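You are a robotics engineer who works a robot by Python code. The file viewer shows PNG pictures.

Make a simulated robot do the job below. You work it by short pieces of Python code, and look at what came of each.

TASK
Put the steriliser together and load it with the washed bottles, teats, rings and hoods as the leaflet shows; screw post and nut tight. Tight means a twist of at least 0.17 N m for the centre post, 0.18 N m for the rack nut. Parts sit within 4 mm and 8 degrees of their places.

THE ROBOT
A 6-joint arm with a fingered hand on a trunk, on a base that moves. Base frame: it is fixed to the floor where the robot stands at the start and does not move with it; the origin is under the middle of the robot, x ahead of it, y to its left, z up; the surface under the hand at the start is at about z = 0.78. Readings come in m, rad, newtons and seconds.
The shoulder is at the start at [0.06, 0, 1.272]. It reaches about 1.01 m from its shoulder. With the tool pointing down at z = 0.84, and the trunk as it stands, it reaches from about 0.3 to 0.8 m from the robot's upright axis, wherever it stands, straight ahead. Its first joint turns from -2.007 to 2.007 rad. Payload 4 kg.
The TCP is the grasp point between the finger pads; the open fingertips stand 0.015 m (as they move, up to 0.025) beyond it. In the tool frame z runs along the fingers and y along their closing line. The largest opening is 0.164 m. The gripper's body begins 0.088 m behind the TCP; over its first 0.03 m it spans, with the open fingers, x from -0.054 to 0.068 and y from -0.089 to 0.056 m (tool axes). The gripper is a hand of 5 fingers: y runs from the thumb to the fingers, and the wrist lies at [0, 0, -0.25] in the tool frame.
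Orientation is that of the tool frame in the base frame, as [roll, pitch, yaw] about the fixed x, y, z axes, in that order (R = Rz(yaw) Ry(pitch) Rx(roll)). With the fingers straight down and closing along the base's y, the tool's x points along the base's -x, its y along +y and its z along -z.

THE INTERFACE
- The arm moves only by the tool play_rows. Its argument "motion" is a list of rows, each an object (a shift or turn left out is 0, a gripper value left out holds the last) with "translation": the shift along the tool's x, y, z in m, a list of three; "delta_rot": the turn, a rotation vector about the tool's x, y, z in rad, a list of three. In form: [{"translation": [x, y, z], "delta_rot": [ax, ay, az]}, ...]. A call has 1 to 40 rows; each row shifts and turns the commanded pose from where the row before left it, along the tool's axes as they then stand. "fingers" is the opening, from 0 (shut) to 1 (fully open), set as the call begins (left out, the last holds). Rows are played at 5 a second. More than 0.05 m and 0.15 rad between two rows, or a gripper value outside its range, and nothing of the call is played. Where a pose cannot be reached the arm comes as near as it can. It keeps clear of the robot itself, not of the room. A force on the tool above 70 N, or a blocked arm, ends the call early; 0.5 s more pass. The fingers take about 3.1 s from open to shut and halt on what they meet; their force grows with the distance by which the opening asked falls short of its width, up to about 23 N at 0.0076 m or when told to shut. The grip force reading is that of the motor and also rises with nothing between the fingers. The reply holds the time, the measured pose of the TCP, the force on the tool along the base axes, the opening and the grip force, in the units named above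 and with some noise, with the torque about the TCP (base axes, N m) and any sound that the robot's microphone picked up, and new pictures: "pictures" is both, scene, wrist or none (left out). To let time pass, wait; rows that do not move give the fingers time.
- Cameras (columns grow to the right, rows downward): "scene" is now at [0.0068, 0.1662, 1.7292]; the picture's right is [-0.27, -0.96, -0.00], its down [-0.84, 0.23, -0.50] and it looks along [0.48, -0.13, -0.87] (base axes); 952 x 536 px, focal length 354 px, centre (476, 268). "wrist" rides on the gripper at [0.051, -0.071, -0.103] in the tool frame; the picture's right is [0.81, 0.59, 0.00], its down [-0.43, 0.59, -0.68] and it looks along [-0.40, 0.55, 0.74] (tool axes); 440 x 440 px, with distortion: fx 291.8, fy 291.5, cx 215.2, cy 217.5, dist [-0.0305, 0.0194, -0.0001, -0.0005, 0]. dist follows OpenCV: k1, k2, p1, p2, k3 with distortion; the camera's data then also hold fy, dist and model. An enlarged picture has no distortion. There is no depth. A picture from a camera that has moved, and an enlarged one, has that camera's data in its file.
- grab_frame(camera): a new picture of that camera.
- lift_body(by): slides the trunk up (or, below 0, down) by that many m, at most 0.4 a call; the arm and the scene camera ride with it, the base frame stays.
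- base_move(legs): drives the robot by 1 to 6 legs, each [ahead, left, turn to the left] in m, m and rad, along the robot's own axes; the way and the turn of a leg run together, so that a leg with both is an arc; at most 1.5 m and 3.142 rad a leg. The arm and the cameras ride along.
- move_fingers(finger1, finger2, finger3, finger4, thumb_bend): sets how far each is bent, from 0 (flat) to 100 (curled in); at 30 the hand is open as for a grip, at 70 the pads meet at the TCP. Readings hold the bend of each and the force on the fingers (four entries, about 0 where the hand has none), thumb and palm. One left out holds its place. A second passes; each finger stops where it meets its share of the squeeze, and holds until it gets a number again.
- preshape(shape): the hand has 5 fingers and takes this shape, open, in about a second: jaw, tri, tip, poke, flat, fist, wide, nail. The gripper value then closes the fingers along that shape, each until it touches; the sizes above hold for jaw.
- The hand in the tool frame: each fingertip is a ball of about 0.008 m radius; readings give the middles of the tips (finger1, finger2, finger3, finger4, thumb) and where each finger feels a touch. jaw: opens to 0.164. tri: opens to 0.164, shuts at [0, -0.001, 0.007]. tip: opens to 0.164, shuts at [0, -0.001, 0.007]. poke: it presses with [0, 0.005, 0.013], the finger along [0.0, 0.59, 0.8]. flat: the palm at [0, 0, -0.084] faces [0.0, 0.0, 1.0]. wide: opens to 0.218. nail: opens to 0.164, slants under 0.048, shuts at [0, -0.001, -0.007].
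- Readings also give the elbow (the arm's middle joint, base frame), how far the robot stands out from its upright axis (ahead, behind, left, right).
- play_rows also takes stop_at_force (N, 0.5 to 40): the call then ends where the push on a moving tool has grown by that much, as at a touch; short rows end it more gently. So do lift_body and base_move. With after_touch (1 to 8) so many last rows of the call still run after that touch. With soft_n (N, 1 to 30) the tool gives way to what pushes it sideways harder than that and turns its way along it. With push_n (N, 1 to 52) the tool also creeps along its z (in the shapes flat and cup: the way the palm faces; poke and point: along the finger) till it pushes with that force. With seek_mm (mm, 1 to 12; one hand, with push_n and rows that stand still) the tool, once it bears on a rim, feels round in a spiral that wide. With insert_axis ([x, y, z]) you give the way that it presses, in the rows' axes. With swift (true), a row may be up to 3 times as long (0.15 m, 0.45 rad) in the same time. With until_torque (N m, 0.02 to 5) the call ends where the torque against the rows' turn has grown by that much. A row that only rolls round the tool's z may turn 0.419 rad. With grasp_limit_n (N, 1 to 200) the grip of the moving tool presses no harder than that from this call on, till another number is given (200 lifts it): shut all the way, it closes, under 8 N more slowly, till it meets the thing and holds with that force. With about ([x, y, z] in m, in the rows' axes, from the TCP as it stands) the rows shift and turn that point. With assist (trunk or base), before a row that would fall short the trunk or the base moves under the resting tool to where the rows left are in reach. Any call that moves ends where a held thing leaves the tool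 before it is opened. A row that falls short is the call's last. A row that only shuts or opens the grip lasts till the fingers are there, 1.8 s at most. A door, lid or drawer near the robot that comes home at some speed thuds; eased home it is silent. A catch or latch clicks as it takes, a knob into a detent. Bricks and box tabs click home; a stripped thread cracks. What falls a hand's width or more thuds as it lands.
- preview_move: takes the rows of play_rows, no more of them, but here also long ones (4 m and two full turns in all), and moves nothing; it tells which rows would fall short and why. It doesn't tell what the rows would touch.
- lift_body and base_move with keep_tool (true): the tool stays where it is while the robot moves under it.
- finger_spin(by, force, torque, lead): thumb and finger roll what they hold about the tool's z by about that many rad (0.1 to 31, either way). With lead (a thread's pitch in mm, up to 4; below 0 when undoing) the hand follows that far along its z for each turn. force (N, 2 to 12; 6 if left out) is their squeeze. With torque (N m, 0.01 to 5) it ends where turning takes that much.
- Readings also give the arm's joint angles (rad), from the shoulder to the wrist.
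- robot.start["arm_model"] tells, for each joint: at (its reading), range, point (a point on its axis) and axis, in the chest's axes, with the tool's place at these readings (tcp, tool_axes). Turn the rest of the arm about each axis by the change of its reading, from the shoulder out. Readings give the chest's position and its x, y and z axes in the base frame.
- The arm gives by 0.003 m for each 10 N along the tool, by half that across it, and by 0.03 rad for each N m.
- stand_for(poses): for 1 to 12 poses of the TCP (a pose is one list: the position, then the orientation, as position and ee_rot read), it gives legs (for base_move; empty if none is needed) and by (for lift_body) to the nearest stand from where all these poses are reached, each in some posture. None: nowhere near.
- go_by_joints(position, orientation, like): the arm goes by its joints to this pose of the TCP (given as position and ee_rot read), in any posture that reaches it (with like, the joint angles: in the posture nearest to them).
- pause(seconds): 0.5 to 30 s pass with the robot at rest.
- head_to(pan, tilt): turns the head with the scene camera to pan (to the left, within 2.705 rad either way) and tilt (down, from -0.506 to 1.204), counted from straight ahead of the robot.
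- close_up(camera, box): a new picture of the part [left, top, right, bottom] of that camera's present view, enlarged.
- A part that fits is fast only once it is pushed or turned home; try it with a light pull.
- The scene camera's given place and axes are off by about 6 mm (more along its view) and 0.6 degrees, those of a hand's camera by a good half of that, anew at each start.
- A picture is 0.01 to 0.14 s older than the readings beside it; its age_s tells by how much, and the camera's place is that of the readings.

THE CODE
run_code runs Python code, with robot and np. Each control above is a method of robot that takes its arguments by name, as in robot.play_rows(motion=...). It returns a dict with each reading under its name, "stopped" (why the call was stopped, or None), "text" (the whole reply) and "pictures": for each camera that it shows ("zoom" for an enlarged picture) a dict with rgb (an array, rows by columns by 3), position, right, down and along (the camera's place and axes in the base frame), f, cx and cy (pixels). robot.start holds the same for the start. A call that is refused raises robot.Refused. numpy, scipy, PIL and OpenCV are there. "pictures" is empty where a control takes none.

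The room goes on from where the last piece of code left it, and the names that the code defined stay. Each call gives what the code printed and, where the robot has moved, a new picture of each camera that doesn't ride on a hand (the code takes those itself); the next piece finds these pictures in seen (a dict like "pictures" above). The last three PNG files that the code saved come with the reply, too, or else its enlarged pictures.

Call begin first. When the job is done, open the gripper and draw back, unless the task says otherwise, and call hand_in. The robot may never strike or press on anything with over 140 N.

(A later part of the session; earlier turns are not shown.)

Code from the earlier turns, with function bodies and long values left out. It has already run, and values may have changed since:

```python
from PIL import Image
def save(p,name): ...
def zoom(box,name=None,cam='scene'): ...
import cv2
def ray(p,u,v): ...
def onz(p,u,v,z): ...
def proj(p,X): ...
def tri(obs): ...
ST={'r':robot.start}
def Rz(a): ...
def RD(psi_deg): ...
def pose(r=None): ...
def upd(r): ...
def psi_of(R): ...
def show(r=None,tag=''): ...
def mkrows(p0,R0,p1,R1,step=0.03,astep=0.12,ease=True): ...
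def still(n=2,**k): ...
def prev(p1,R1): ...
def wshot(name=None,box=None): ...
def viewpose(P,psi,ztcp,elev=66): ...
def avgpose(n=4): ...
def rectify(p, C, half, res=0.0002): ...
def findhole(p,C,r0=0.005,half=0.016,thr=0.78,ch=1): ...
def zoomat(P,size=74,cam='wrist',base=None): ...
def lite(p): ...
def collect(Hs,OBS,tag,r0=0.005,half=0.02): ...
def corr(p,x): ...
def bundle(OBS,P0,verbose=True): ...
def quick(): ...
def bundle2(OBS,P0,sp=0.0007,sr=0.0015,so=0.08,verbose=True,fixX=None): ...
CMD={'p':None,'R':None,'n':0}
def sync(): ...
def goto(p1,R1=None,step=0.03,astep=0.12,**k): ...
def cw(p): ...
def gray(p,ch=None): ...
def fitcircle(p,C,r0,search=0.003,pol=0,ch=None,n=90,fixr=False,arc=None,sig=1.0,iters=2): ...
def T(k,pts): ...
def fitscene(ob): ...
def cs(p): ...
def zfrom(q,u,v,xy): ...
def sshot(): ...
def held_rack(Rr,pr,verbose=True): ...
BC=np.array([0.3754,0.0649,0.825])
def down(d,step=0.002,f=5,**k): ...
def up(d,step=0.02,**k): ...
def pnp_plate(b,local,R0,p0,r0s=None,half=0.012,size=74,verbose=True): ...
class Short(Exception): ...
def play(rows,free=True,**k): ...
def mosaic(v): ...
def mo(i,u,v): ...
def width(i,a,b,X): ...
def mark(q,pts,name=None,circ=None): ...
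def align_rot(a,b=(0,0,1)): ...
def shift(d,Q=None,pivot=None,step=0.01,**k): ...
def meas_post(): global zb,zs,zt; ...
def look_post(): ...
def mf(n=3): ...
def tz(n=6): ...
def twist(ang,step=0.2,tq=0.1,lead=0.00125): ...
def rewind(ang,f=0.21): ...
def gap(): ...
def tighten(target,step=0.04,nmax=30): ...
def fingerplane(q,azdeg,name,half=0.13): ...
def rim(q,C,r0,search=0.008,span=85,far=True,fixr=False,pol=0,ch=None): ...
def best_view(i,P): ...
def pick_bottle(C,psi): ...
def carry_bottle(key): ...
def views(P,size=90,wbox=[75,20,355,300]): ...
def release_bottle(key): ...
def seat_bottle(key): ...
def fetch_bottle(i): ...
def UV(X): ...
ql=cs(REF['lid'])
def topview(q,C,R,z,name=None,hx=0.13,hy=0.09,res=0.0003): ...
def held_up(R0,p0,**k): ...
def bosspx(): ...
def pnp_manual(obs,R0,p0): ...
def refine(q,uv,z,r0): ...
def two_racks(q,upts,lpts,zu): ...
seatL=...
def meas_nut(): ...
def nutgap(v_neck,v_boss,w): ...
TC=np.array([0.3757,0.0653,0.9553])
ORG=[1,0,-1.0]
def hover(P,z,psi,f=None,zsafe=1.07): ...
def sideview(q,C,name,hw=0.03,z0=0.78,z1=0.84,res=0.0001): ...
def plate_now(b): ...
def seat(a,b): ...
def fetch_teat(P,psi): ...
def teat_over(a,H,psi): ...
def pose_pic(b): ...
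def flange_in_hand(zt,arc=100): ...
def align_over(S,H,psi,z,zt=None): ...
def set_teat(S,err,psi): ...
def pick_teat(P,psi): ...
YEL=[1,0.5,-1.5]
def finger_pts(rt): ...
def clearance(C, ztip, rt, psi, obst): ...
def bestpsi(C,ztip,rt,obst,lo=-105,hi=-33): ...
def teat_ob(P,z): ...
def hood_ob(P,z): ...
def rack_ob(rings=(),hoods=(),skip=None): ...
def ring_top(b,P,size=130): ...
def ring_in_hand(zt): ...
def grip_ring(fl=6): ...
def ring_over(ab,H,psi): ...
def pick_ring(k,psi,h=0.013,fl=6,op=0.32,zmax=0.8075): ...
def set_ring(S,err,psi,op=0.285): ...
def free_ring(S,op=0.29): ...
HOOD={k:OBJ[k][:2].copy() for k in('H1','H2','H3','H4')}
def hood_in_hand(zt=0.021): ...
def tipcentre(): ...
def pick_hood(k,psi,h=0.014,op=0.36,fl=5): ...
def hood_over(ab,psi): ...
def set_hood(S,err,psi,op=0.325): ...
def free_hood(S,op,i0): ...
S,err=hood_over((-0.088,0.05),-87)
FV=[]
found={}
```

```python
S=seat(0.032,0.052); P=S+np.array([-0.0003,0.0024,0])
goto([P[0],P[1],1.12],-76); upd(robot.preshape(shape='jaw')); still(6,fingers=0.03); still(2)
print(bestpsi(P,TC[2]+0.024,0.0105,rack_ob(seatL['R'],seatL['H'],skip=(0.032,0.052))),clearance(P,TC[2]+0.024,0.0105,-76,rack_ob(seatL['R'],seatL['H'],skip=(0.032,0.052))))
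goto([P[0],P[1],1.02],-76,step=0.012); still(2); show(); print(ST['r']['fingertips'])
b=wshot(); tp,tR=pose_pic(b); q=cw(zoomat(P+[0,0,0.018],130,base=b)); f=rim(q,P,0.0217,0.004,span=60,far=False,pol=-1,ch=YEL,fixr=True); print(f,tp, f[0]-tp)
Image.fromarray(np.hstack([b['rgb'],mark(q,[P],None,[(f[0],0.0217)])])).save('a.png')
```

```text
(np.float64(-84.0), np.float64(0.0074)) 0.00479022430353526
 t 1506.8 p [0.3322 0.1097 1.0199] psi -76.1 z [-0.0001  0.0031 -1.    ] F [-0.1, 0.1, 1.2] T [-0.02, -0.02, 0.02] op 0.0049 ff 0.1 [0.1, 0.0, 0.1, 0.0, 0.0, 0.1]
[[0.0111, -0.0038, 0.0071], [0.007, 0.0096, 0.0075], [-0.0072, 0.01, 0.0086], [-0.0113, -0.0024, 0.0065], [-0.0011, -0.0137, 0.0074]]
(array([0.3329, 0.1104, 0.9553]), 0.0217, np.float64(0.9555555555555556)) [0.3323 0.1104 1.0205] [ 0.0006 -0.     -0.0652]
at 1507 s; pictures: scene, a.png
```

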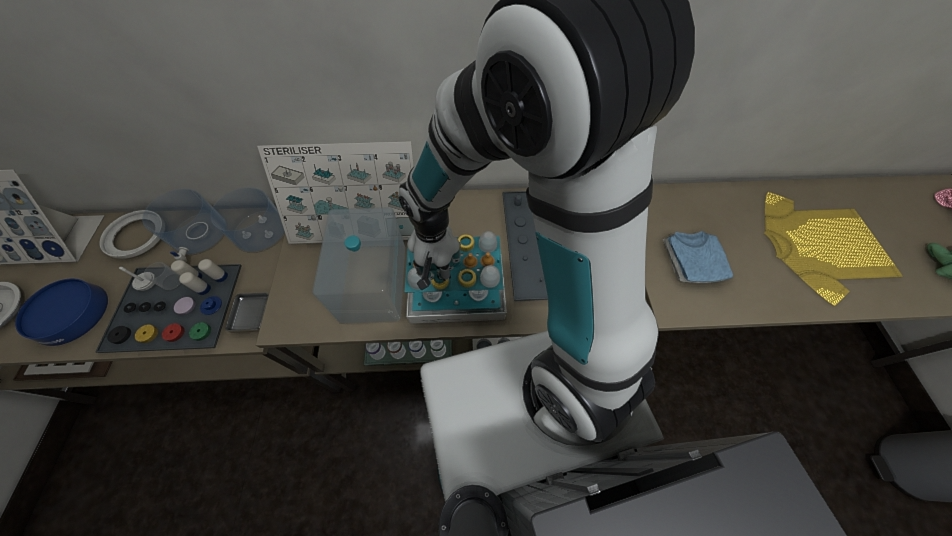

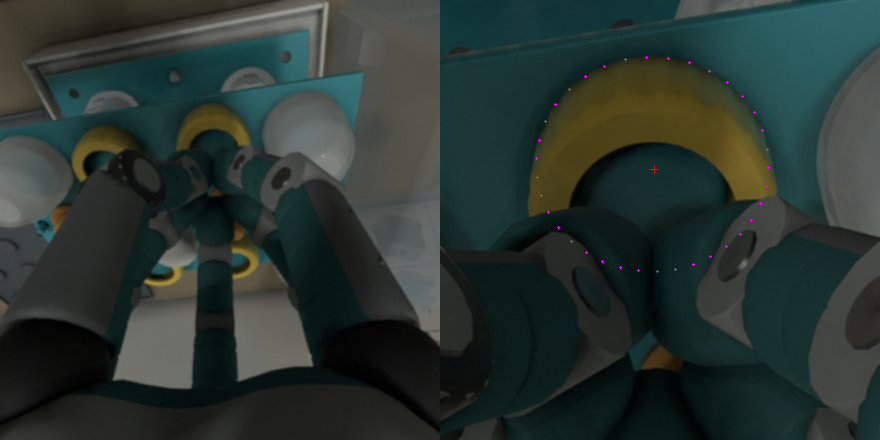

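```python
goto([P[0]+0.0003,P[1],0.997],-80,step=0.006); r=down(0.013,0.0007,1.5); show()
print(mf(3))
shift([0.0003,-0.0024,-0.0004],step=0.0006,free=False); still(2); show()
up(0.008,0.002); up(0.04,0.01); still(2,fingers=0.4); still(2)
goto(viewpose(TC+[0,0,0.015],-100,1.13,72),-100); upd(robot.preshape(shape='tri')); still(2,fingers=1); still(2)
def check_all(ks='TRH'):
    b=wshot(); r=plate_now(b); d=np.zeros(3) if r is None else r[0]; print(r)
    for k in ks:
        for ab in seatL[k]:
            S_=seat(*ab)+d; z=zoomat(S_+[0,0,0.015],80,base=b)
            if z is None: continue
            q=cw(z)
            if k=='T': f=rim(q,S_+[0,0,0.0015],0.0181,0.004,span=100,far=False,pol=-1,ch=ORG)
            elif k=='R':
                az=np.degrees(np.arctan2(*(q['position']-S_)[[1,0]])); f=fitcircle(q,S_+[0,0,0.0177],0.0144,0.004,pol=1,ch=YEL,arc=(az-75,az+75),iters=3)
            else: f=rim(q,S_,0.024,0.004,span=70,far=False,pol=-1,ch=0)
            if f is not None: print(k,ab,((f[0]-S_)*1000).round(1)[:2],round(f[2],2))
check_all(); wshot('a.png',[65,0,365,300]);
```

```text
STOPPED: stopped in row 10: the force on the tool changed by as much as was asked; the commanded pose now lies on the row's line, as far along as the tool got
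 t 1511.1 p [0.3328 0.1102 0.991 ] psi -79.8 z [-0.0016 -0.0003 -1.    ] F [0.8, -0.1, -0.2] T [0.0, 0.0, -0.02] op 0.0049 ff 0.1 [0.1, 0.0, 0.0, 0.0, 0.0, 0.0]
[0.14 0.09 0.61]
 t 1513.7 p [0.3328 0.1085 0.9903] psi -79.8 z [-0.0016 -0.0003 -1.    ] F [-0.3, 0.3, 1.5] T [0.0, 0.02, 0.01] op 0.0049 ff 0.1 [0.1, 0.1, 0.0, 0.1, 0.1, 0.0]
(array([0.0004, 0.0014, 0.    ]), 7)
T (0.085, 0) [1.1 0.6] 0.58
T (0.04, 0) [0.2 0.5] 1.0
T (-0.04, 0) [ 0.4 -1.9] 0.87
T (-0.085, 0) [ 1.7 -0.8] 0.97
R (0.032, -0.052) [0.7 1.2] 1.0
R (-0.032, -0.052) [1.2 0.4] 0.99
R (-0.032, 0.052) [ 1.8 -0.7] 1.0
H (0.088, -0.05) [0.1 0.6] 0.99
H (-0.088, -0.05) [ 0.8 -1.1] 1.0
H (-0.088, 0.05) [ 0.5 -1.3] 0.98
at 1523 s; pictures: scene, a.png
```

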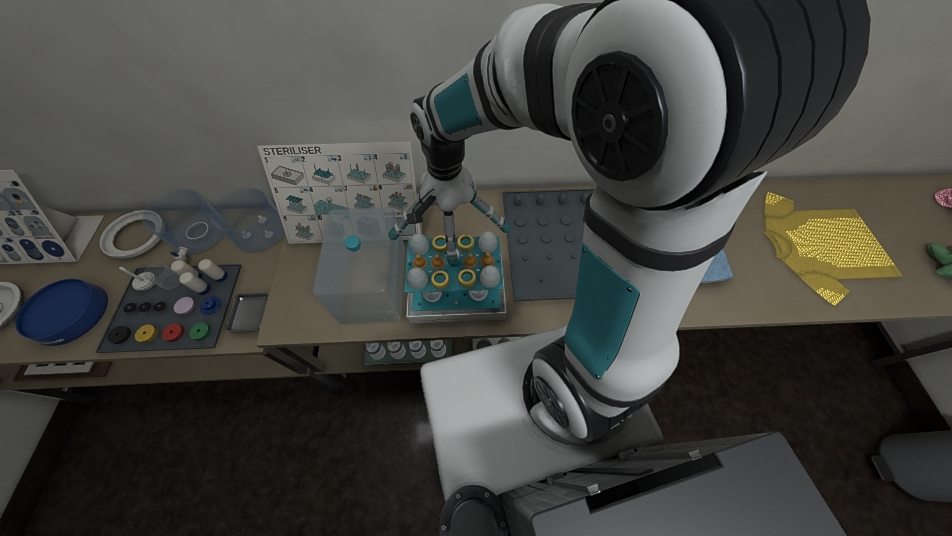

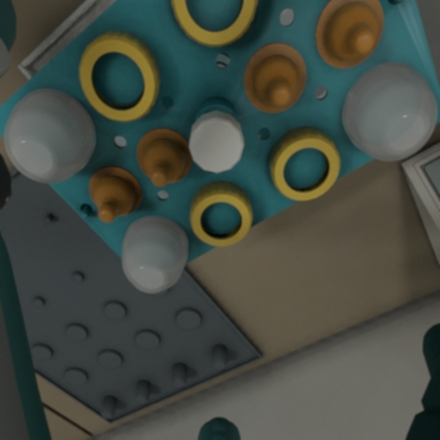

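```python
goto(viewpose(TC+[0,0,0.015],-30,1.15,68),-30); still(2); check_all('R')
KN=np.array([0.4765,0.298,0.995]); LV=[]
for psi in (-20,-67,-115,-160):
    goto(viewpose(KN,psi,1.15,68),psi); still(2); b=wshot(); LV.append((b,cw(zoomat(KN,90,base=b)),cw(wshot(None,[45,0,385,340]))))
Image.fromarray(np.hstack([mark(v[1],[KN]) for v in LV])).save('a.png')
Image.fromarray(np.hstack([v[2]['rgb'] for v in LV])).save('b.png')
```

```text
(array([-0.0008,  0.0008,  0.    ]), 7)
R (0.032, -0.052) [0.6 1.1] 1.0
R (0.032, 0.052) [0.1 1.4] 1.0
R (-0.032, -0.052) [1.  0.6] 1.0
R (-0.032, 0.052) [ 1.9 -0.4] 1.0
at 1537 s; pictures: scene, a.png, b.png
```

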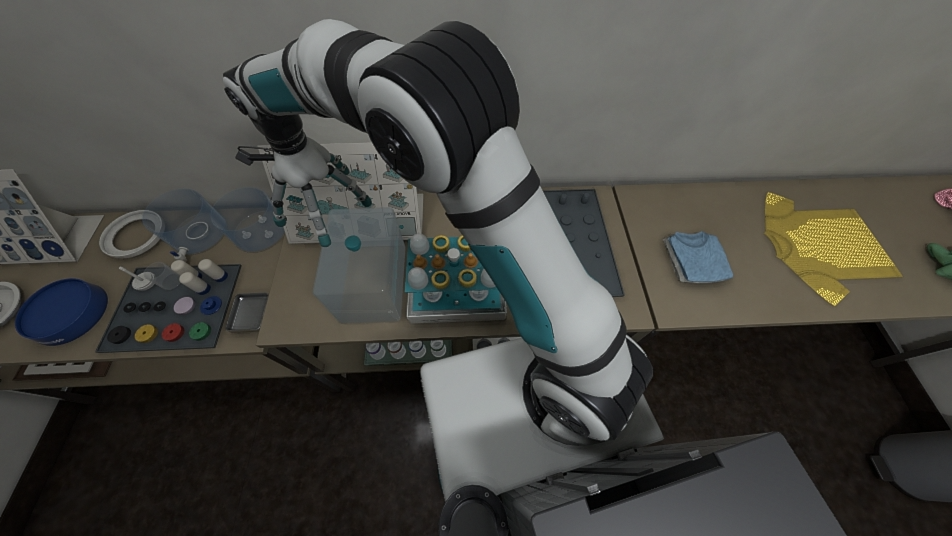

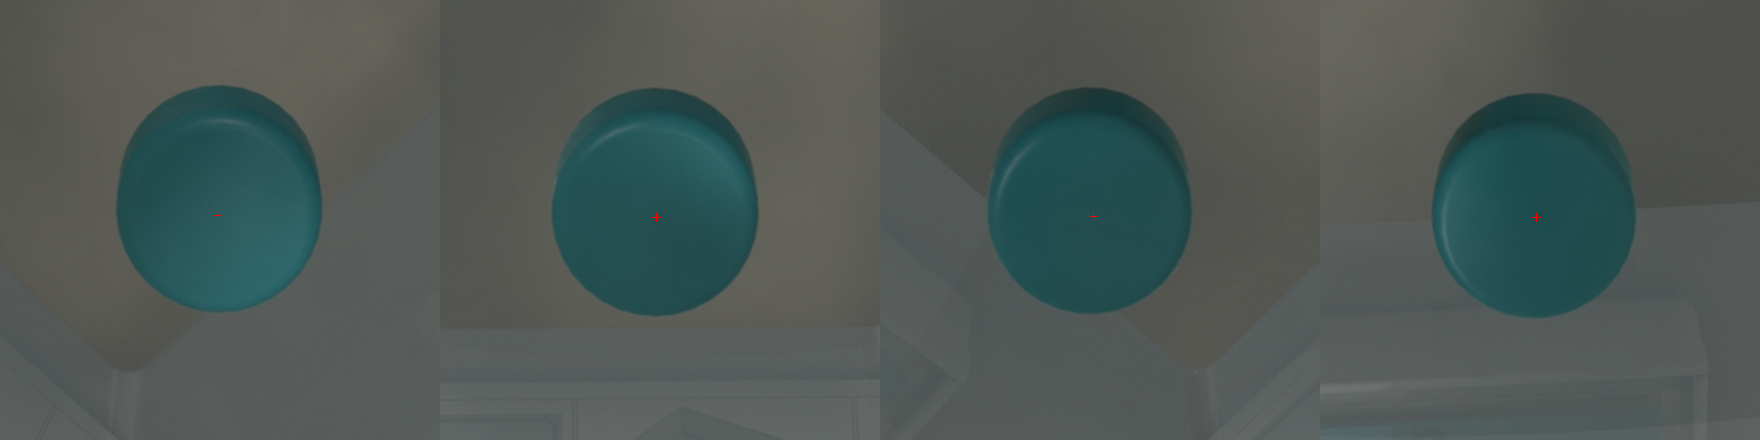

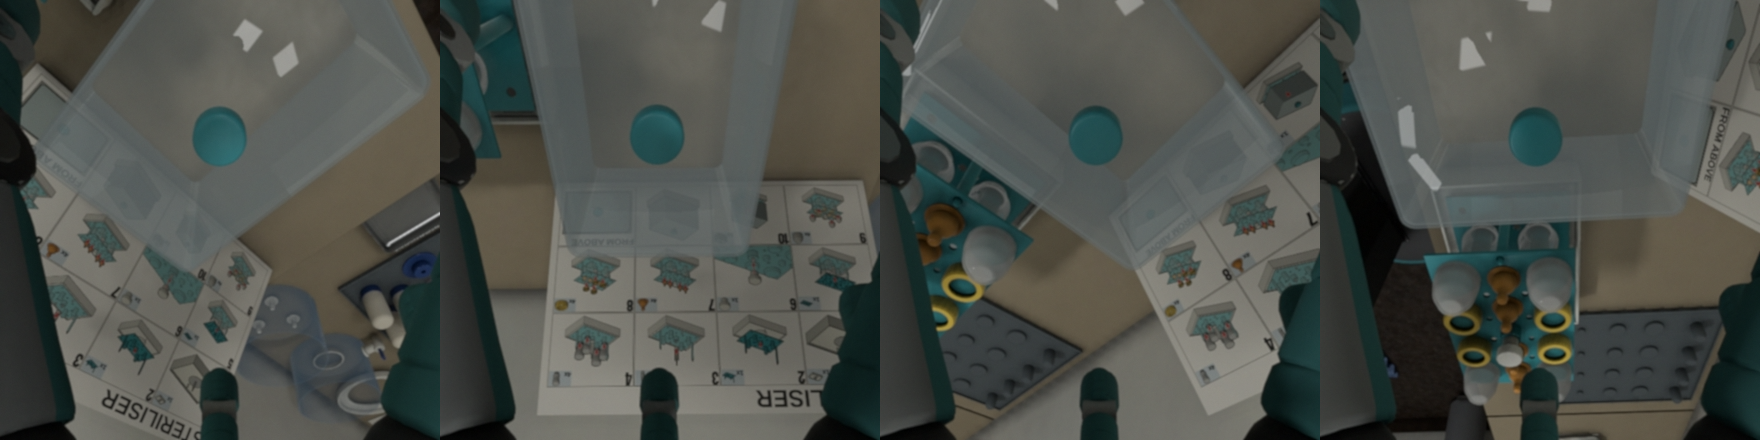

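```python
ob=[]
for v in LV:
    f=rim(v[1],KN,0.0195,0.004,span=80,pol=-1,ch=[-1,1,0]); print(f); ob.append((v[1],*proj(v[1],f[0])[0]))
KN,e=tri(ob); print(KN,e,UV(KN))
def boxpts(C,yaw,hx,hy,z,n=14):
    R=Rz(np.radians(yaw)); t=np.linspace(-0.9,0.9,n); o=np.ones(n)
    L=np.vstack([np.c_[t*hx,o*hy],np.c_[t*hx,-o*hy],np.c_[o*hx,t*hy],np.c_[-o*hx,t*hy]])
    return np.r_[C[:2],z]+np.c_[L,0*L[:,0]]@R.T
def enh(im,lo=50,hi=140): return np.clip((np.asarray(im).astype(float)-lo)*255/(hi-lo),0,255).astype(np.uint8)
def overlay(q,pts,scale=1,lo=50,hi=140):
    im=enh(q['rgb'],lo,hi)
    if scale!=1: im=cv2.resize(im,None,fx=scale,fy=scale,interpolation=cv2.INTER_CUBIC)
    for u,v in proj(q,pts): cv2.circle(im,(int(round((u+.5)*scale-.5)),int(round((v+.5)*scale-.5))),1,(255,0,0),-1)
    return im
pts=np.vstack([boxpts(KN,-12.8,0.128,0.088,0.779),boxpts(KN,-12.8,0.126,0.086,0.968)])
Image.fromarray(np.hstack([overlay(LV[i][2],pts,2) for i in (1,3)])).save('a.png')
Image.fromarray(overlay(ql,pts,1.5)).save('b.png')
```

```text
(array([0.4764, 0.2983, 0.995 ]), np.float64(0.01879755238967614), np.float64(1.0))
(array([0.4766, 0.2977, 0.995 ]), np.float64(0.01884286041610069), np.float64(1.0))
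(array([0.476 , 0.2975, 0.995 ]), np.float64(0.018912232276315992), np.float64(0.9888888888888889))
(array([0.4758, 0.2973, 0.995 ]), np.float64(0.01890883158284472), np.float64(0.9888888888888889))
[0.4759 0.2979 0.9964] [0.0, 0.0001, 0.0002, 0.0001] [[0.3981 0.396  0.9964]]
at 1537 s; pictures: a.png, b.png
```

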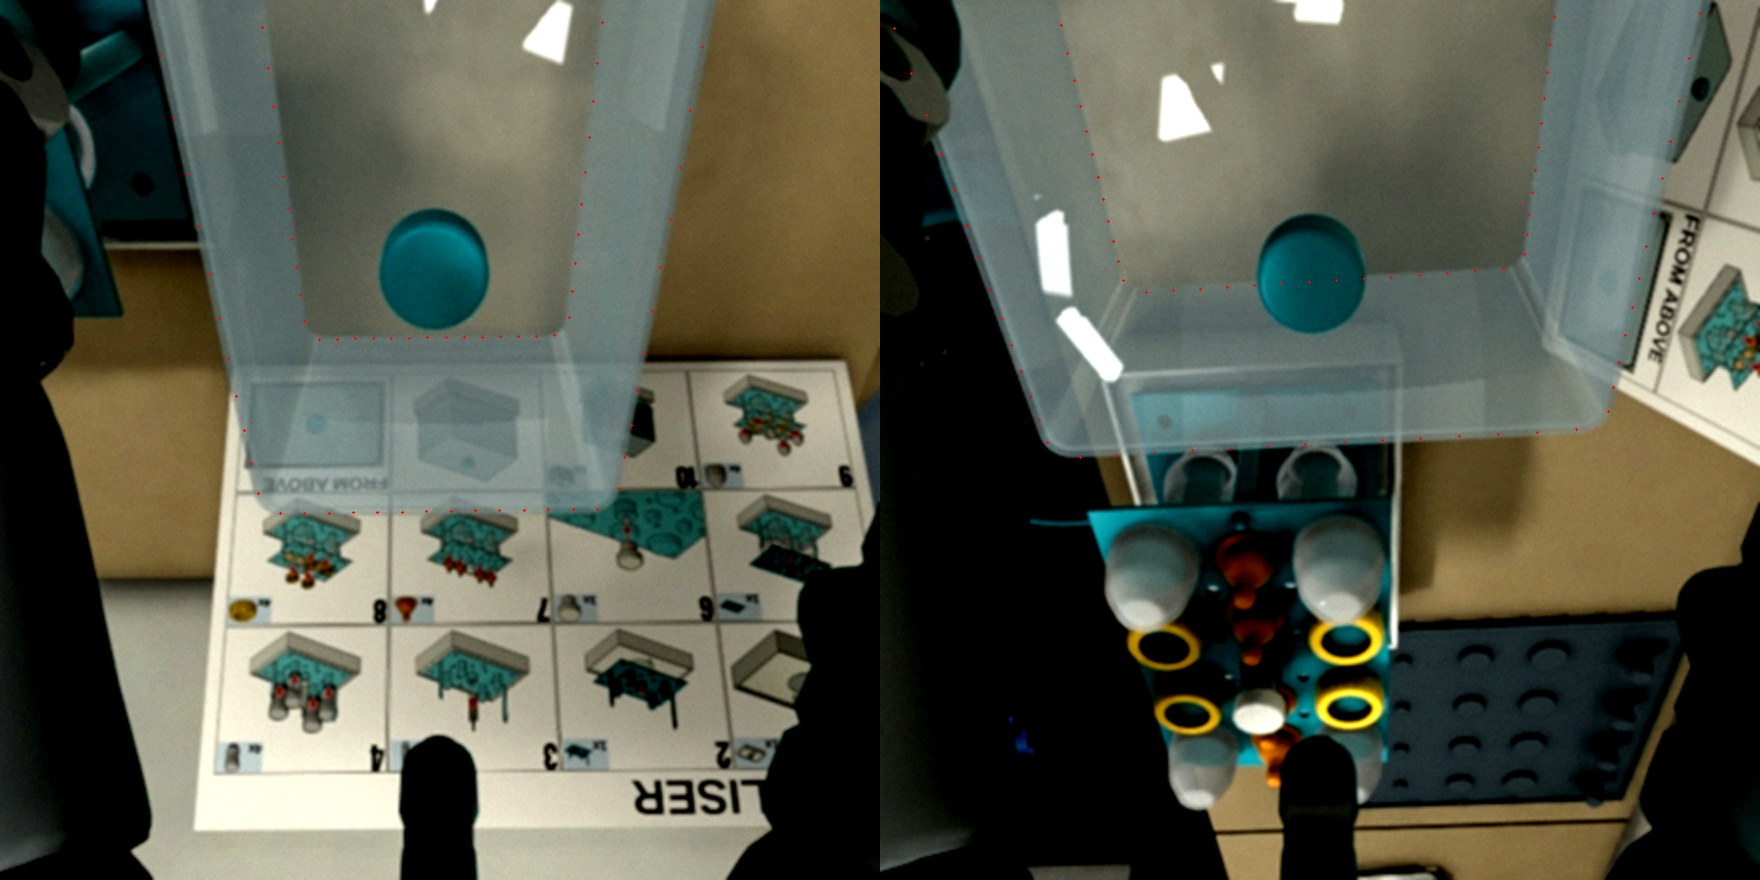

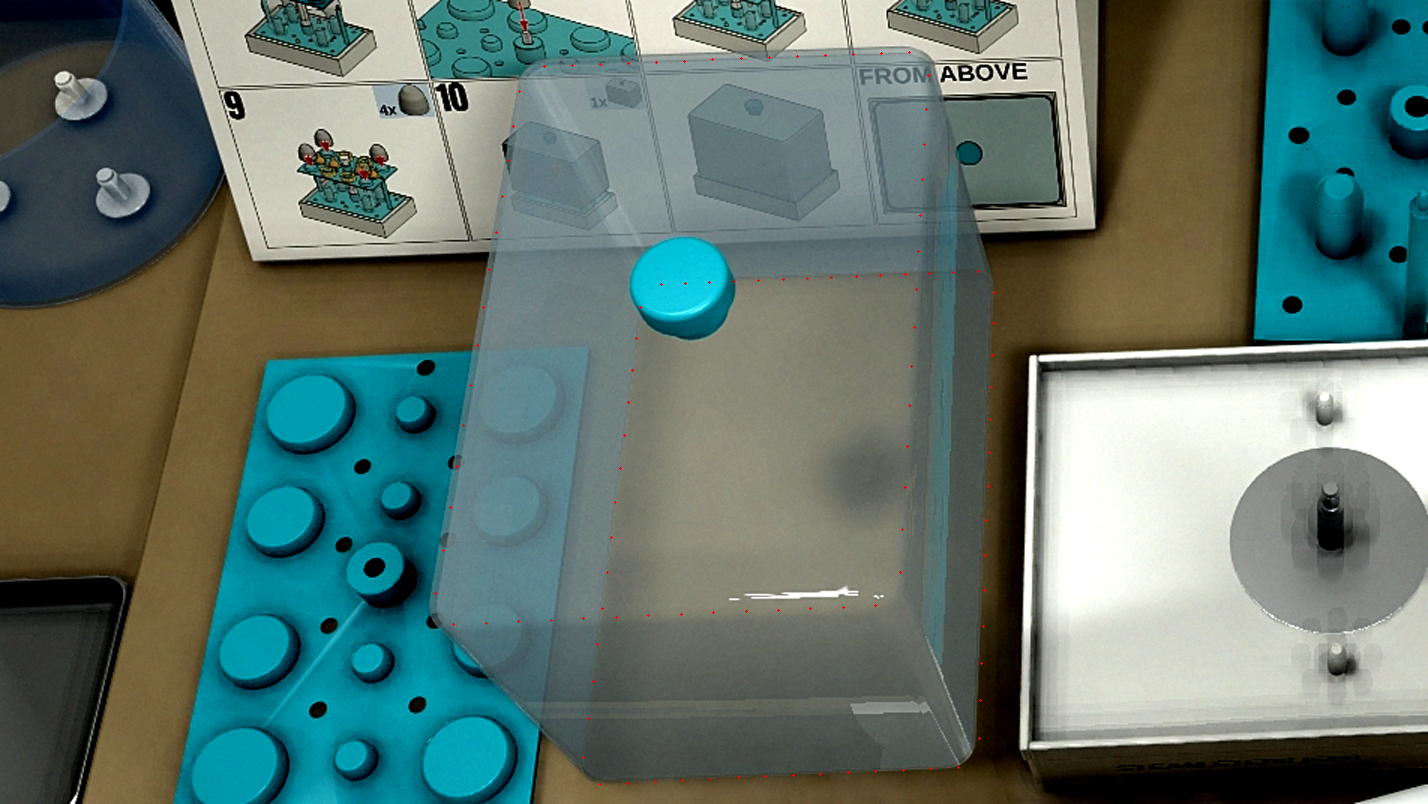

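```python
goto([0.42,0.15,1.15],-67)
RV=[]
for P,psi,el in [(seat(0.10,0.10),-67,74),(seat(-0.10,0.10),-67,74),(seat(0.0,-0.10),-247,74)]:
    P=np.r_[P[:2],0.834]; p=viewpose(P,psi,1.08,el); 
    goto([p[0],p[1],1.12],(psi+psi_of(CMD['R']))/2 if psi<-200 else psi); goto(p,psi); still(2); b=wshot()
    RV.append((b,cw(wshot(None,[75,0,355,280]))))
pts=np.vstack([boxpts(BC,76.85,0.135,0.094,0.834),boxpts(BC,76.85,0.131,0.090,0.834)])
Image.fromarray(np.hstack([overlay(v[1],pts,1.5,20,170) for v in RV])).save('a.png')
Image.fromarray(sideview(cw(FV[0]),KN,None,z0=0.95,z1=1.03)).save('b.png')
```

```text
far from cmd [ 0.013   0.0445 -0.0088]
time: 1545.9
position: [0.2558, 0.0394, 1.1112]
ee_rot: [3.141, -0.002, 1.971]
wrist_force: [1.0, 0.5, 0.2]
wrist_torque: [0.01, -0.02, 0.03]
opening: 0.1636
finger_force: 0.0
shape: tri
bend: [0.0, 30.0, 30.0, 0.0, 30.0]
finger forces: [0.1, 0.1, 0.0, 0.0, 0.0, 0.0]
fingertips: [[0.1135, -0.0364, -0.0106], [0.0525, 0.0733, 0.0061], [-0.0533, 0.0735, 0.0067], [-0.1115, -0.0376, -0.0114], [0.0001, -0.0903, 0.0073]]
joint angles: [-0.258, -0.188, 0.0, 2.562, 0.005, 0.768, -0.145]
elbow: [-0.0424, -0.041, 1.6239]
out of reach, approached as far as the arm can: row 7 (row 7: joint 3 at its end (1 is at the shoulder); short by 0.017 m and 0.0 rad)
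joints allow a turn about the tool's z of: [3.142, -2.793]
trunk travel left (down, up): [-0.8, 0.19]
robot x, y, heading: [-0.0787, -0.0357, -0.003]
stands out: [0.43, 0.342, 0.308, 0.308]
chest position: [-0.0763, -0.0339, 1.2708]
chest axes: [[1.0, 0.0014, -0.0003], [-0.0014, 1.0, -0.001], [0.0003, 0.0011, 1.0]]
head pan, tilt: [-0.271, 1.054]
Traceback (most recent call last):
  File "code110", line 6, in <module>
    goto([p[0],p[1],1.12],(psi+psi_of(CMD['R']))/2 if psi<-200 else psi); goto(p,psi); still(2); b=wshot()
    ~~~~^^^^^^^^^^^^^^^^^^^^^^^^^^^^^^^^^^^^^^^^^^^^^^^^^^^^^^^^^^^^^^^^
  File "code13", line 49, in goto
    return play(mkrows(p0,R0,np.array(p1,float),R1,step,astep),**k)
  File "code25", line 16, in play
    print('far from cmd',p-CMD['p']); print(r['text']); sync(); raise Short()
                                                                ^^^^^^^^^^^^^
Short
at 1546 s; pictures: scene, 2733_zoom.png
```

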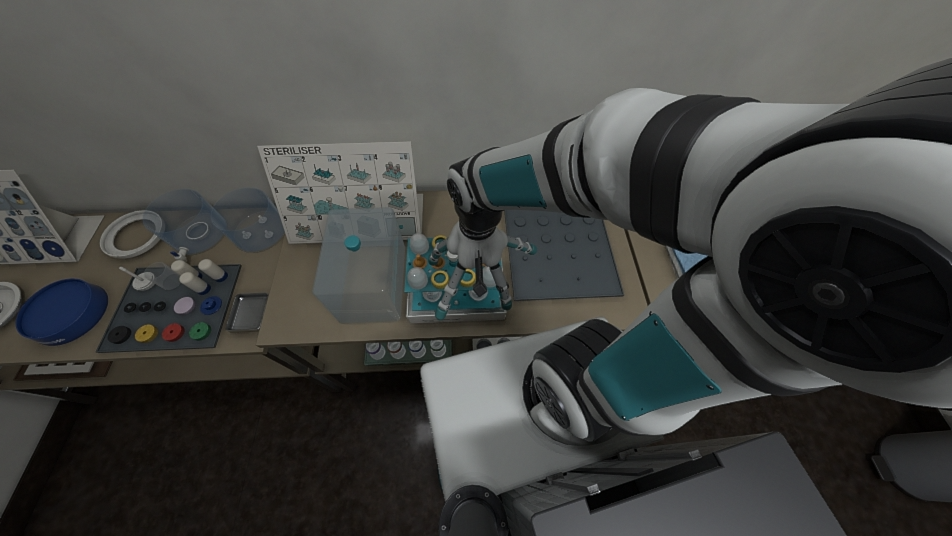

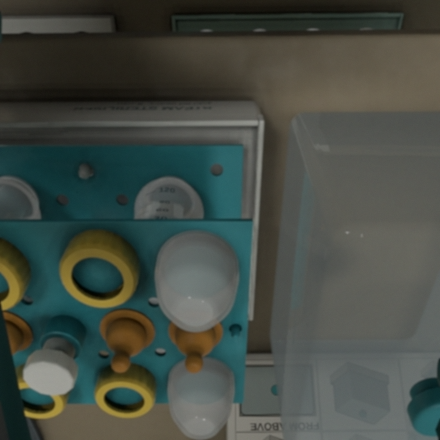

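```python
still(2); b=wshot(); RV.append((b,cw(wshot(None,[75,0,355,280])),cw(zoomat(np.r_[seat(-0.07,0.09)[:2],0.834],130,base=b))))
goto([0.42,0.06,1.11],-157); P=np.r_[seat(0.0,-0.10)[:2],0.834]; p=viewpose(P,-247,1.09,74); goto(p,-247); still(2); b=wshot(); RV.append((b,cw(wshot(None,[75,0,355,280]))))
pts=np.vstack([boxpts(BC,76.85,0.135,0.094,0.834),boxpts(BC,76.85,0.131,0.090,0.834)])
Image.fromarray(np.hstack([overlay(v[1],pts,1.4,20,170) for v in RV])).save('a.png')
Image.fromarray(sideview(RV[0][1],KN,None,z0=0.95,z1=1.03)).save('b.png')
Image.fromarray(sideview(cw(FV[0]),KN,None,z0=0.95,z1=1.03)).save('b.png')
```

```text
at 1554 s; pictures: scene, a.png, b.png
```

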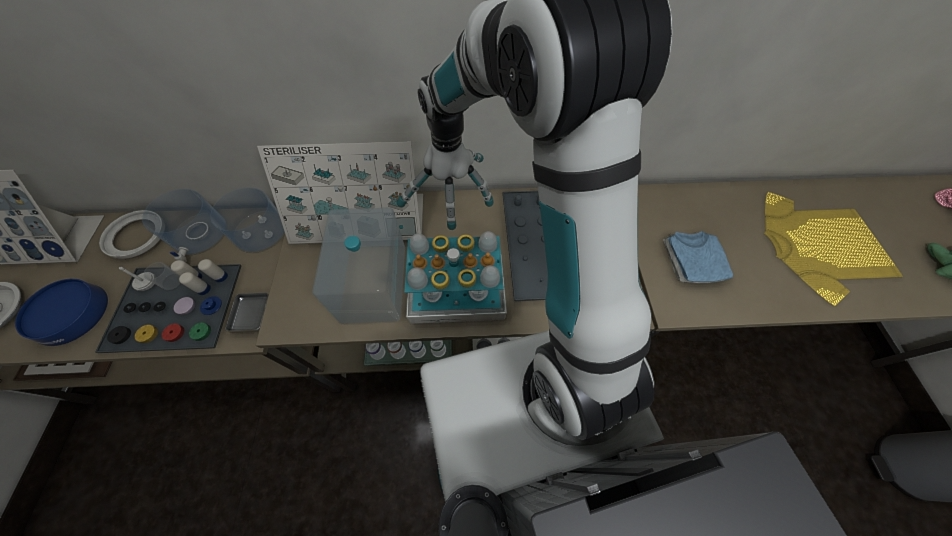

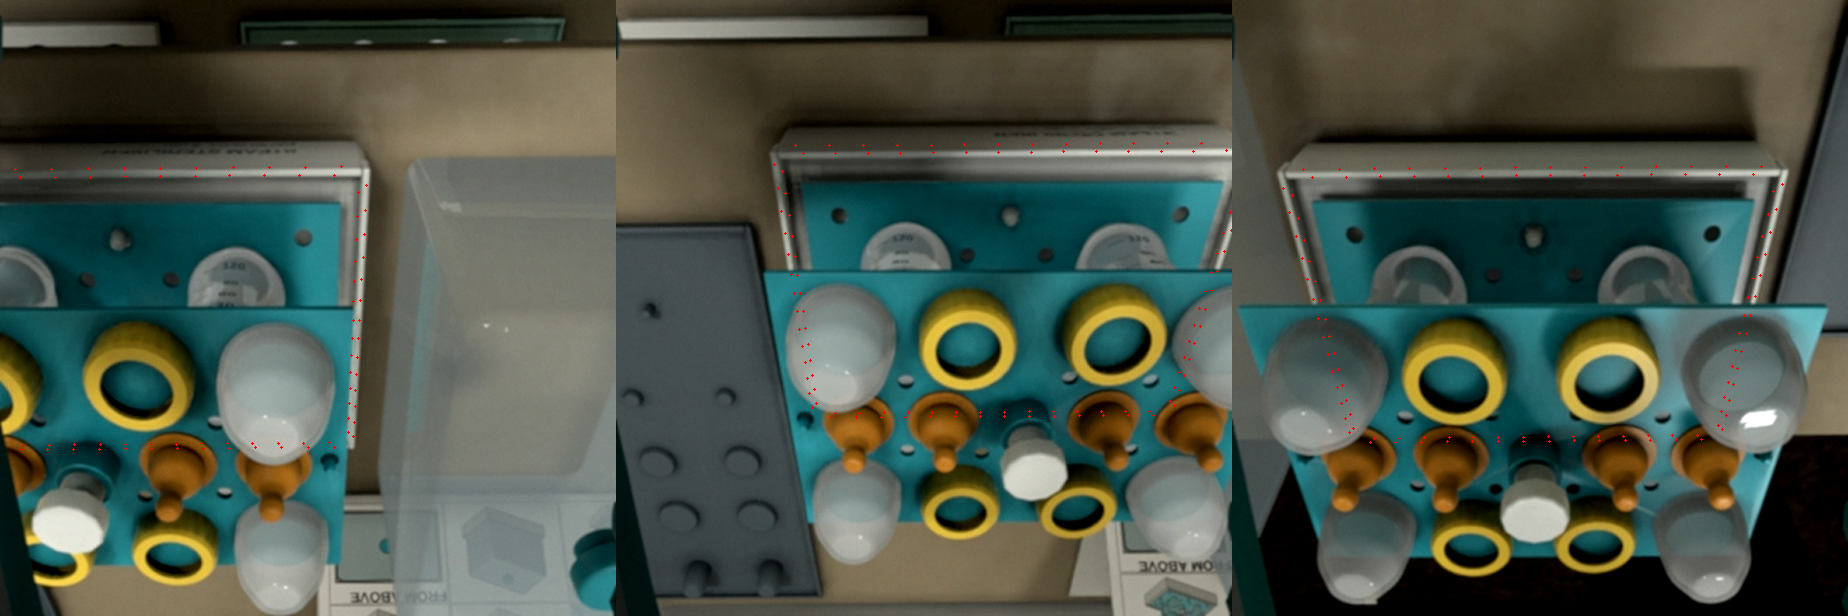

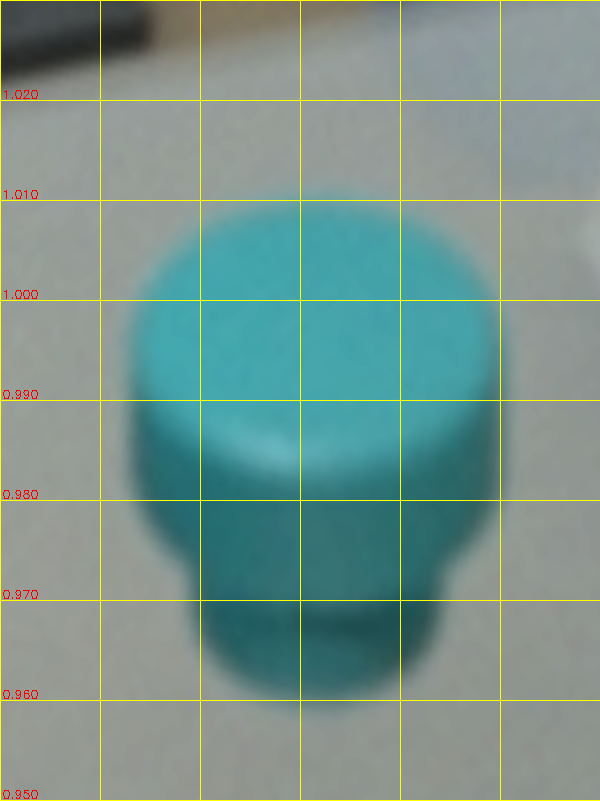

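```python
goto([0.47,0.15,1.12],-157)
r=upd(robot.lift_body(by=0.14,keep_tool=True)); sync(); show(); print(r['chest position'])
upd(robot.preshape(shape='jaw')); still(4,fingers=0.33)
goto([KN[0],KN[1],1.10],-157); goto([KN[0],KN[1],1.05],-157,step=0.015); still(2)
for P,ps in [((KN[0],KN[1],1.25),-157),((0.42,0.18,1.25),-110),((BC[0],BC[1],1.25),-67),((BC[0],BC[1],1.03),-67)]: print(prev(np.array(P),ps).split('fingertips')[0])
b=wshot(); q=cw(zoomat(KN,130,base=b)); f=rim(q,KN,0.0189,0.004,span=60,pol=-1,ch=[-1,1,0],fixr=True); tp,tR=pose_pic(b); print(f,f[0]-tp)
C=0.5*(CMD['p']+f[0]-tp)+0.5*KN
goto([C[0],C[1],0.9965],-157,step=0.004,stop_at_force=2.5); show()
still(3,fingers=0,grasp_limit_n=13); still(4); show(); print(tipcentre()); tpL,tRL=pose(); 
def knob_px():
    b=wshot(); z=wshot(None,[145,140,285,280]); tp,tR=pose_pic(z); q=cw(z)
    f=rim(q,tp+tR@np.array([0,0,0.0]),0.0189,0.004,span=75,pol=-1,ch=[-1,1,0]); return z,(None if f is None else (tR.T@(f[0]-tp),f[1],f[2]))
k0=knob_px(); print(k0[1]); bL0=wshot(None,[45,0,385,340])
up(0.012,0.003); still(3); k1=knob_px(); print(k1[1],mf()); still(6); k2=knob_px(); print(k2[1]); bL1=wshot(None,[45,0,385,340])
Image.fromarray(np.hstack([k0[0]['rgb'],k2[0]['rgb'],bL0['rgb'],bL1['rgb']])).save('a.png')
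```

```text
t 1560.8 p [0.4693 0.1491 1.1183] psi -157.0 z [-0.0016 -0.0013 -1.    ] F [-0.7, -0.7, -0.8] T [-0.01, -0.03, -0.01] op 0.1636 ff 0.1 [0.1, 0.0, 0.0, 0.0, 0.0, 0.0]
[-0.0743, -0.0331, 1.4127]
every row is in reach

every row is in reach

every row is in reach

every row is in reach

(array([0.4763, 0.2983, 0.9964]), 0.0189, np.float64(0.9666666666666667)) [ 0.0007 -0.0015 -0.0543]
 t 1572.2 p [0.4779 0.2958 0.9952] psi -157.0 z [-0.0007 -0.0009 -1.    ] F [0.2, -0.6, 0.5] T [0.02, 0.01, 0.01] op 0.0535 ff 0.0 [0.0, 0.1, 0.0, 0.0, 0.0, 0.0]
 t 1574.7 p [0.4779 0.296  0.9954] psi -157.0 z [-0.0016 -0.0013 -1.    ] F [0.6, 1.0, 0.3] T [-0.02, 0.02, 0.0] op 0.0307 ff 9.3 [7.8, 8.2, 8.9, 9.1, 10.0, 0.0]
[-0.0004  0.0001  0.024 ]
(array([-0.0014,  0.0009,  0.    ]), np.float64(0.018242734380380203), np.float64(0.8444444444444444))
(array([-0.0015,  0.0012,  0.    ]), np.float64(0.018127785865189906), np.float64(0.8777777777777778)) [-0.07 -0.35 -3.36]
(array([-0.0015,  0.0012,  0.    ]), np.float64(0.018145960906936442), np.float64(0.8555555555555555))
at 1579 s; pictures: scene, a.png
```

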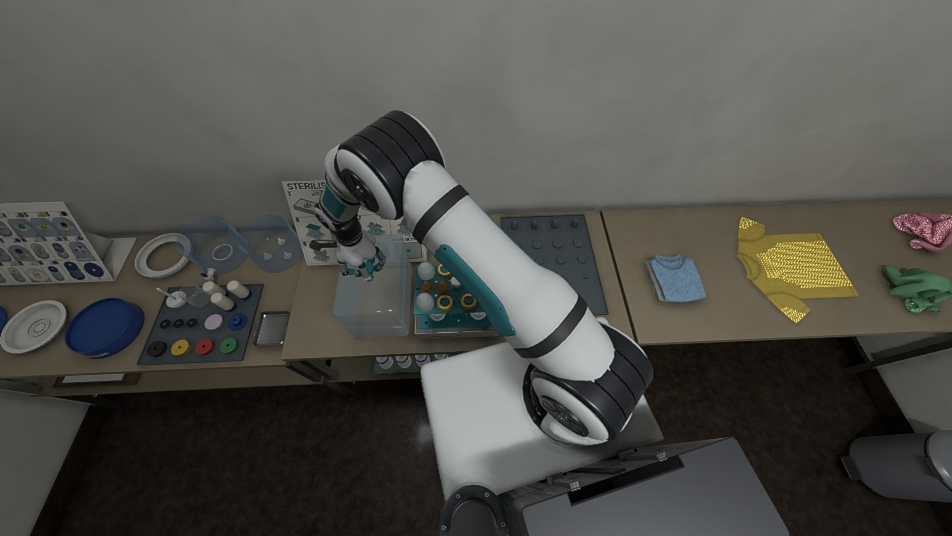

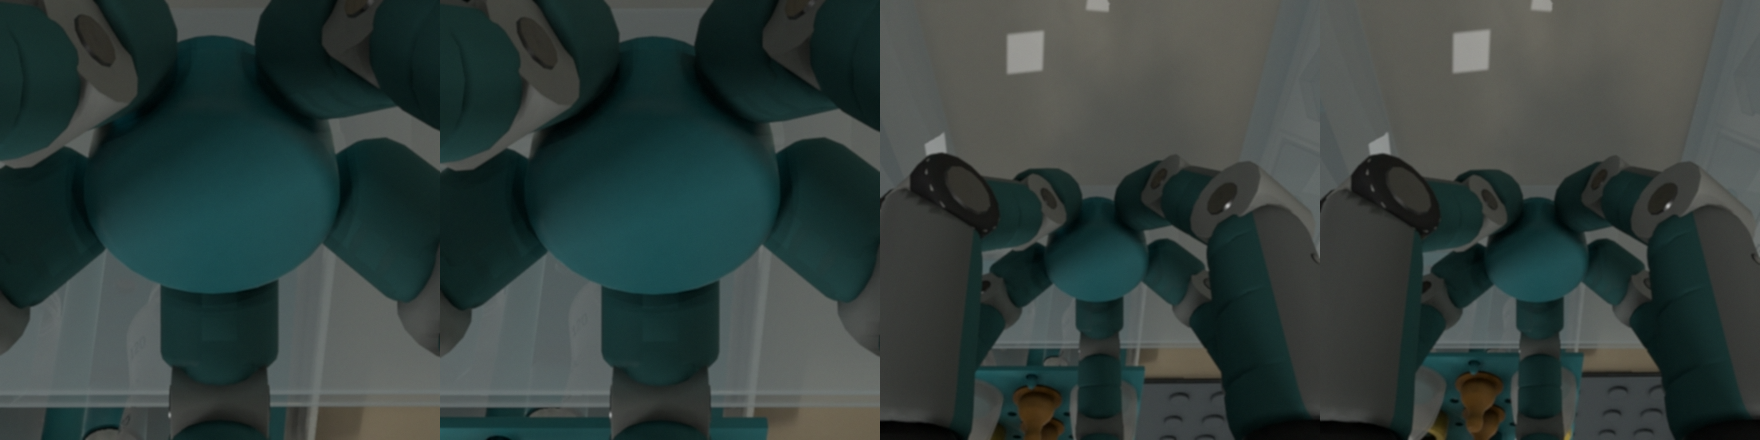

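```python
show()
print(CMD['p'], psi_of(CMD['R']))
```

```text
 t 1578.8 p [0.4763 0.2966 1.0081] psi -157.0 z [-0.0007 -0.0009 -1.    ] F [0.1, -0.9, -3.4] T [0.0, 0.02, -0.03] op 0.0311 ff 12.8 [10.2, 12.5, 13.6, 12.3, 14.1, 0.1]
[0.4765 0.2969 1.0082] -157.00975017386872
at 1579 s; pictures: none, as the robot has not moved
```

```python
s=sshot(); save(s,'s0.png')
w=wshot('w0.png')
print(ST['r']['text'])
```

```text
time: 1578.8
position: [0.4763, 0.2966, 1.0081]
ee_rot: [3.141, 0.001, 0.401]
wrist_force: [0.1, -0.9, -3.4]
mean force: [0.09, 0.16, -3.39]
wrist_torque: [0.0, 0.02, -0.03]
opening: 0.0311
finger_force: 12.8
shape: jaw
bend: [63.0, 63.0, 62.0, 62.0, 62.0]
finger forces: [10.2, 12.5, 13.6, 12.3, 14.1, 0.1]
fingertips: [[0.0226, -0.0075, 0.0066], [0.0143, 0.0183, 0.0077], [-0.0146, 0.0193, 0.0072], [-0.0235, -0.007, 0.0072], [-0.0002, -0.0236, 0.0073]]
touch: [[0.0172, -0.0057, 0.0074], [0.0096, 0.0154, 0.0065], [-0.0119, 0.0152, 0.0062], [-0.0188, -0.0062, 0.0072], [-0.0006, -0.0201, 0.006]]
joint angles: [-0.59, 1.019, 0.0, 1.492, 0.0, 0.627, 1.759]
elbow: [0.2539, 0.1435, 1.565]
joints allow a turn about the tool's z of: [1.222, -4.712]
trunk travel left (down, up): [-0.94, 0.05]
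robot x, y, heading: [-0.0787, -0.0357, -0.003]
stands out: [0.615, 0.342, 0.445, 0.308]
chest position: [-0.0728, -0.0321, 1.4125]
chest axes: [[1.0, 0.0014, -0.002], [-0.0014, 1.0, -0.0024], [0.002, 0.0024, 1.0]]
head pan, tilt: [-0.271, 1.054]
at 1579 s; pictures: s0.png, w0.png
```

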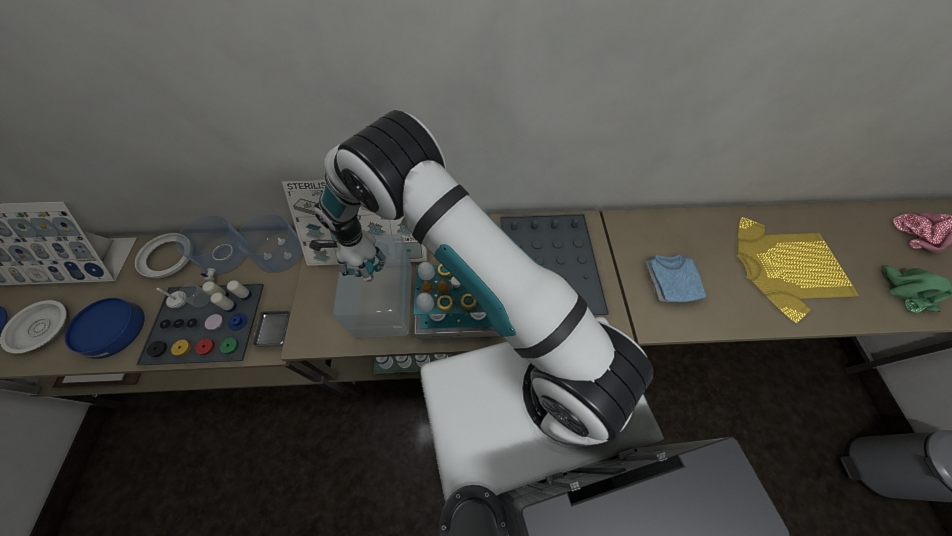

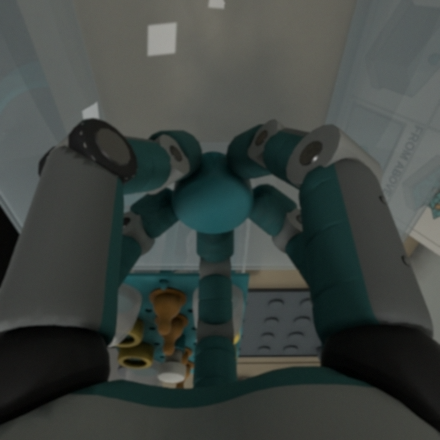

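```python
z0=zoom([290,190,510,350],'z0.png')
r=up(0.06,step=0.01,stop_at_force=6); show(); print(r['stopped'])
r=still(3); print(r['mean_force'] if 'mean_force' in r else [k for k in r])
z1=zoom([290,170,510,330],'z1.png')
b=wshot('w1.png',[45,0,385,340])
```

```text
t 1581.7 p [0.4757 0.2948 1.0686] psi -157.0 z [-0.0007 -0.0009 -1.    ] F [0.0, 0.8, -4.1] T [0.0, 0.02, 0.01] op 0.0314 ff 12.8 [9.2, 12.0, 14.0, 12.8, 15.3, 0.1]
None
['stopped', 'text', 'time', 'position', 'ee_rot', 'wrist_force', 'mean force', 'wrist_torque', 'opening', 'finger_force', 'shape', 'bend', 'finger forces', 'fingertips', 'touch', 'joint angles', 'elbow', "joints allow a turn about the tool's z of", 'trunk travel left (down, up)', 'robot x, y, heading', 'stands out', 'chest position', 'chest axes', 'head pan, tilt', 'pictures']
at 1583 s; pictures: scene, z0.png, z1.png, w1.png
```

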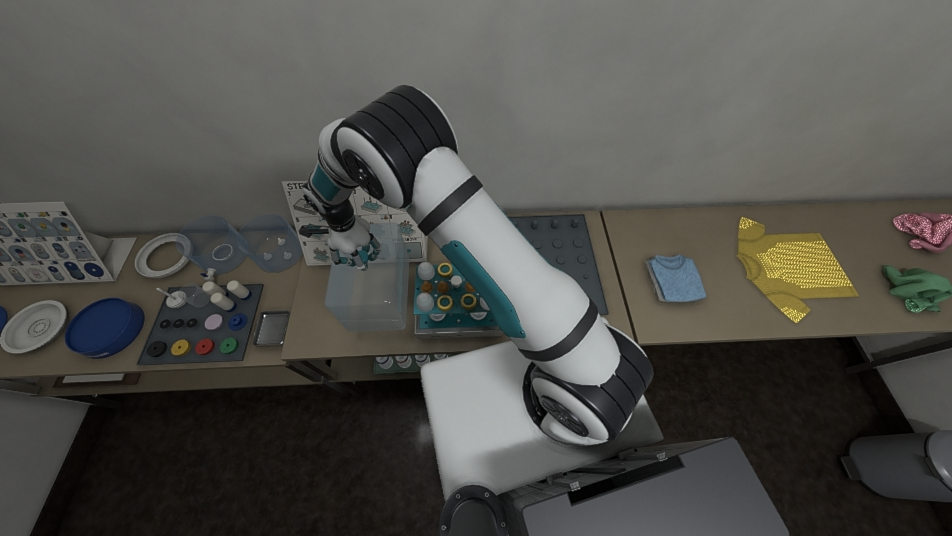

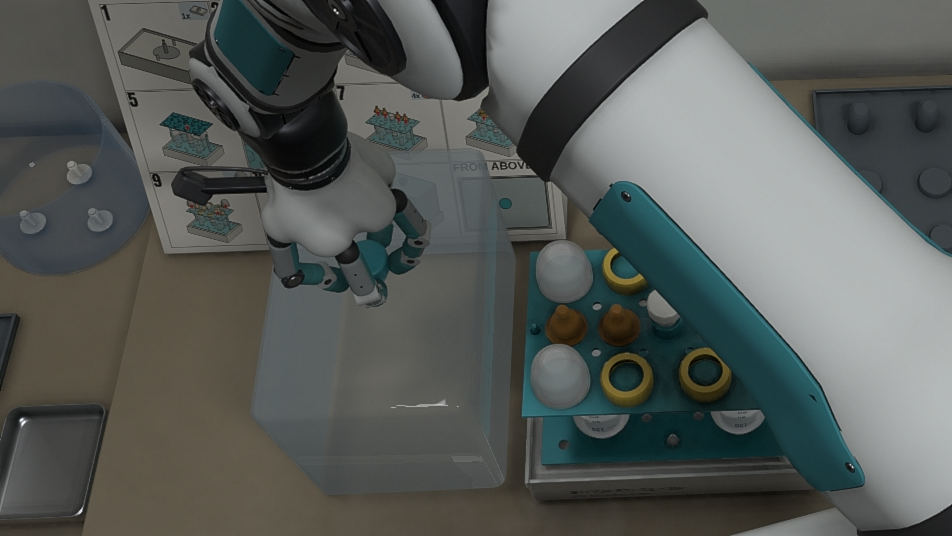

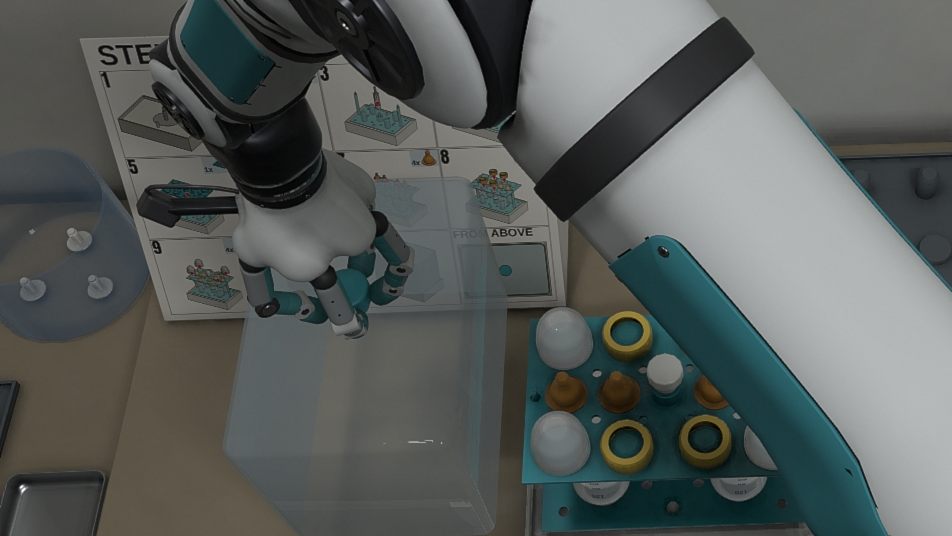

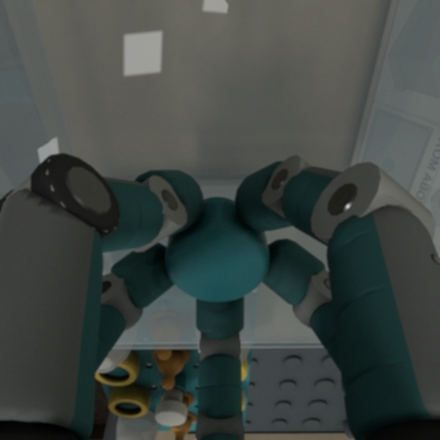

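```python
r=up(0.09,step=0.01,stop_at_force=6); show(); print(r['stopped'])
if not r['stopped']:
    r=up(0.095,step=0.01,stop_at_force=6); show(); print(r['stopped'])
r=still(3); print(r['mean force'], r['chest position'])
z1=zoom([270,120,530,300],'z1.png')
b=wshot('w1.png',[45,0,385,340])
```

```text
t 1587.1 p [0.4764 0.2974 1.1584] psi -157.0 z [-0.0007 -0.0009 -1.    ] F [-0.7, 0.1, -3.6] T [0.02, 0.02, 0.0] op 0.0312 ff 13.2 [8.8, 11.8, 14.0, 12.5, 14.9, 0.0]
None
 t 1591.5 p [0.4757 0.2977 1.2549] psi -157.0 z [-0.0007 -0.0009 -1.    ] F [-0.3, -0.4, -3.9] T [0.04, 0.0, 0.0] op 0.0312 ff 13.5 [9.1, 11.8, 14.5, 12.5, 15.2, 0.0]
None
[0.05, -0.02, -3.53] [-0.0732, -0.0323, 1.4125]
at 1593 s; pictures: scene, z1.png, w1.png
```

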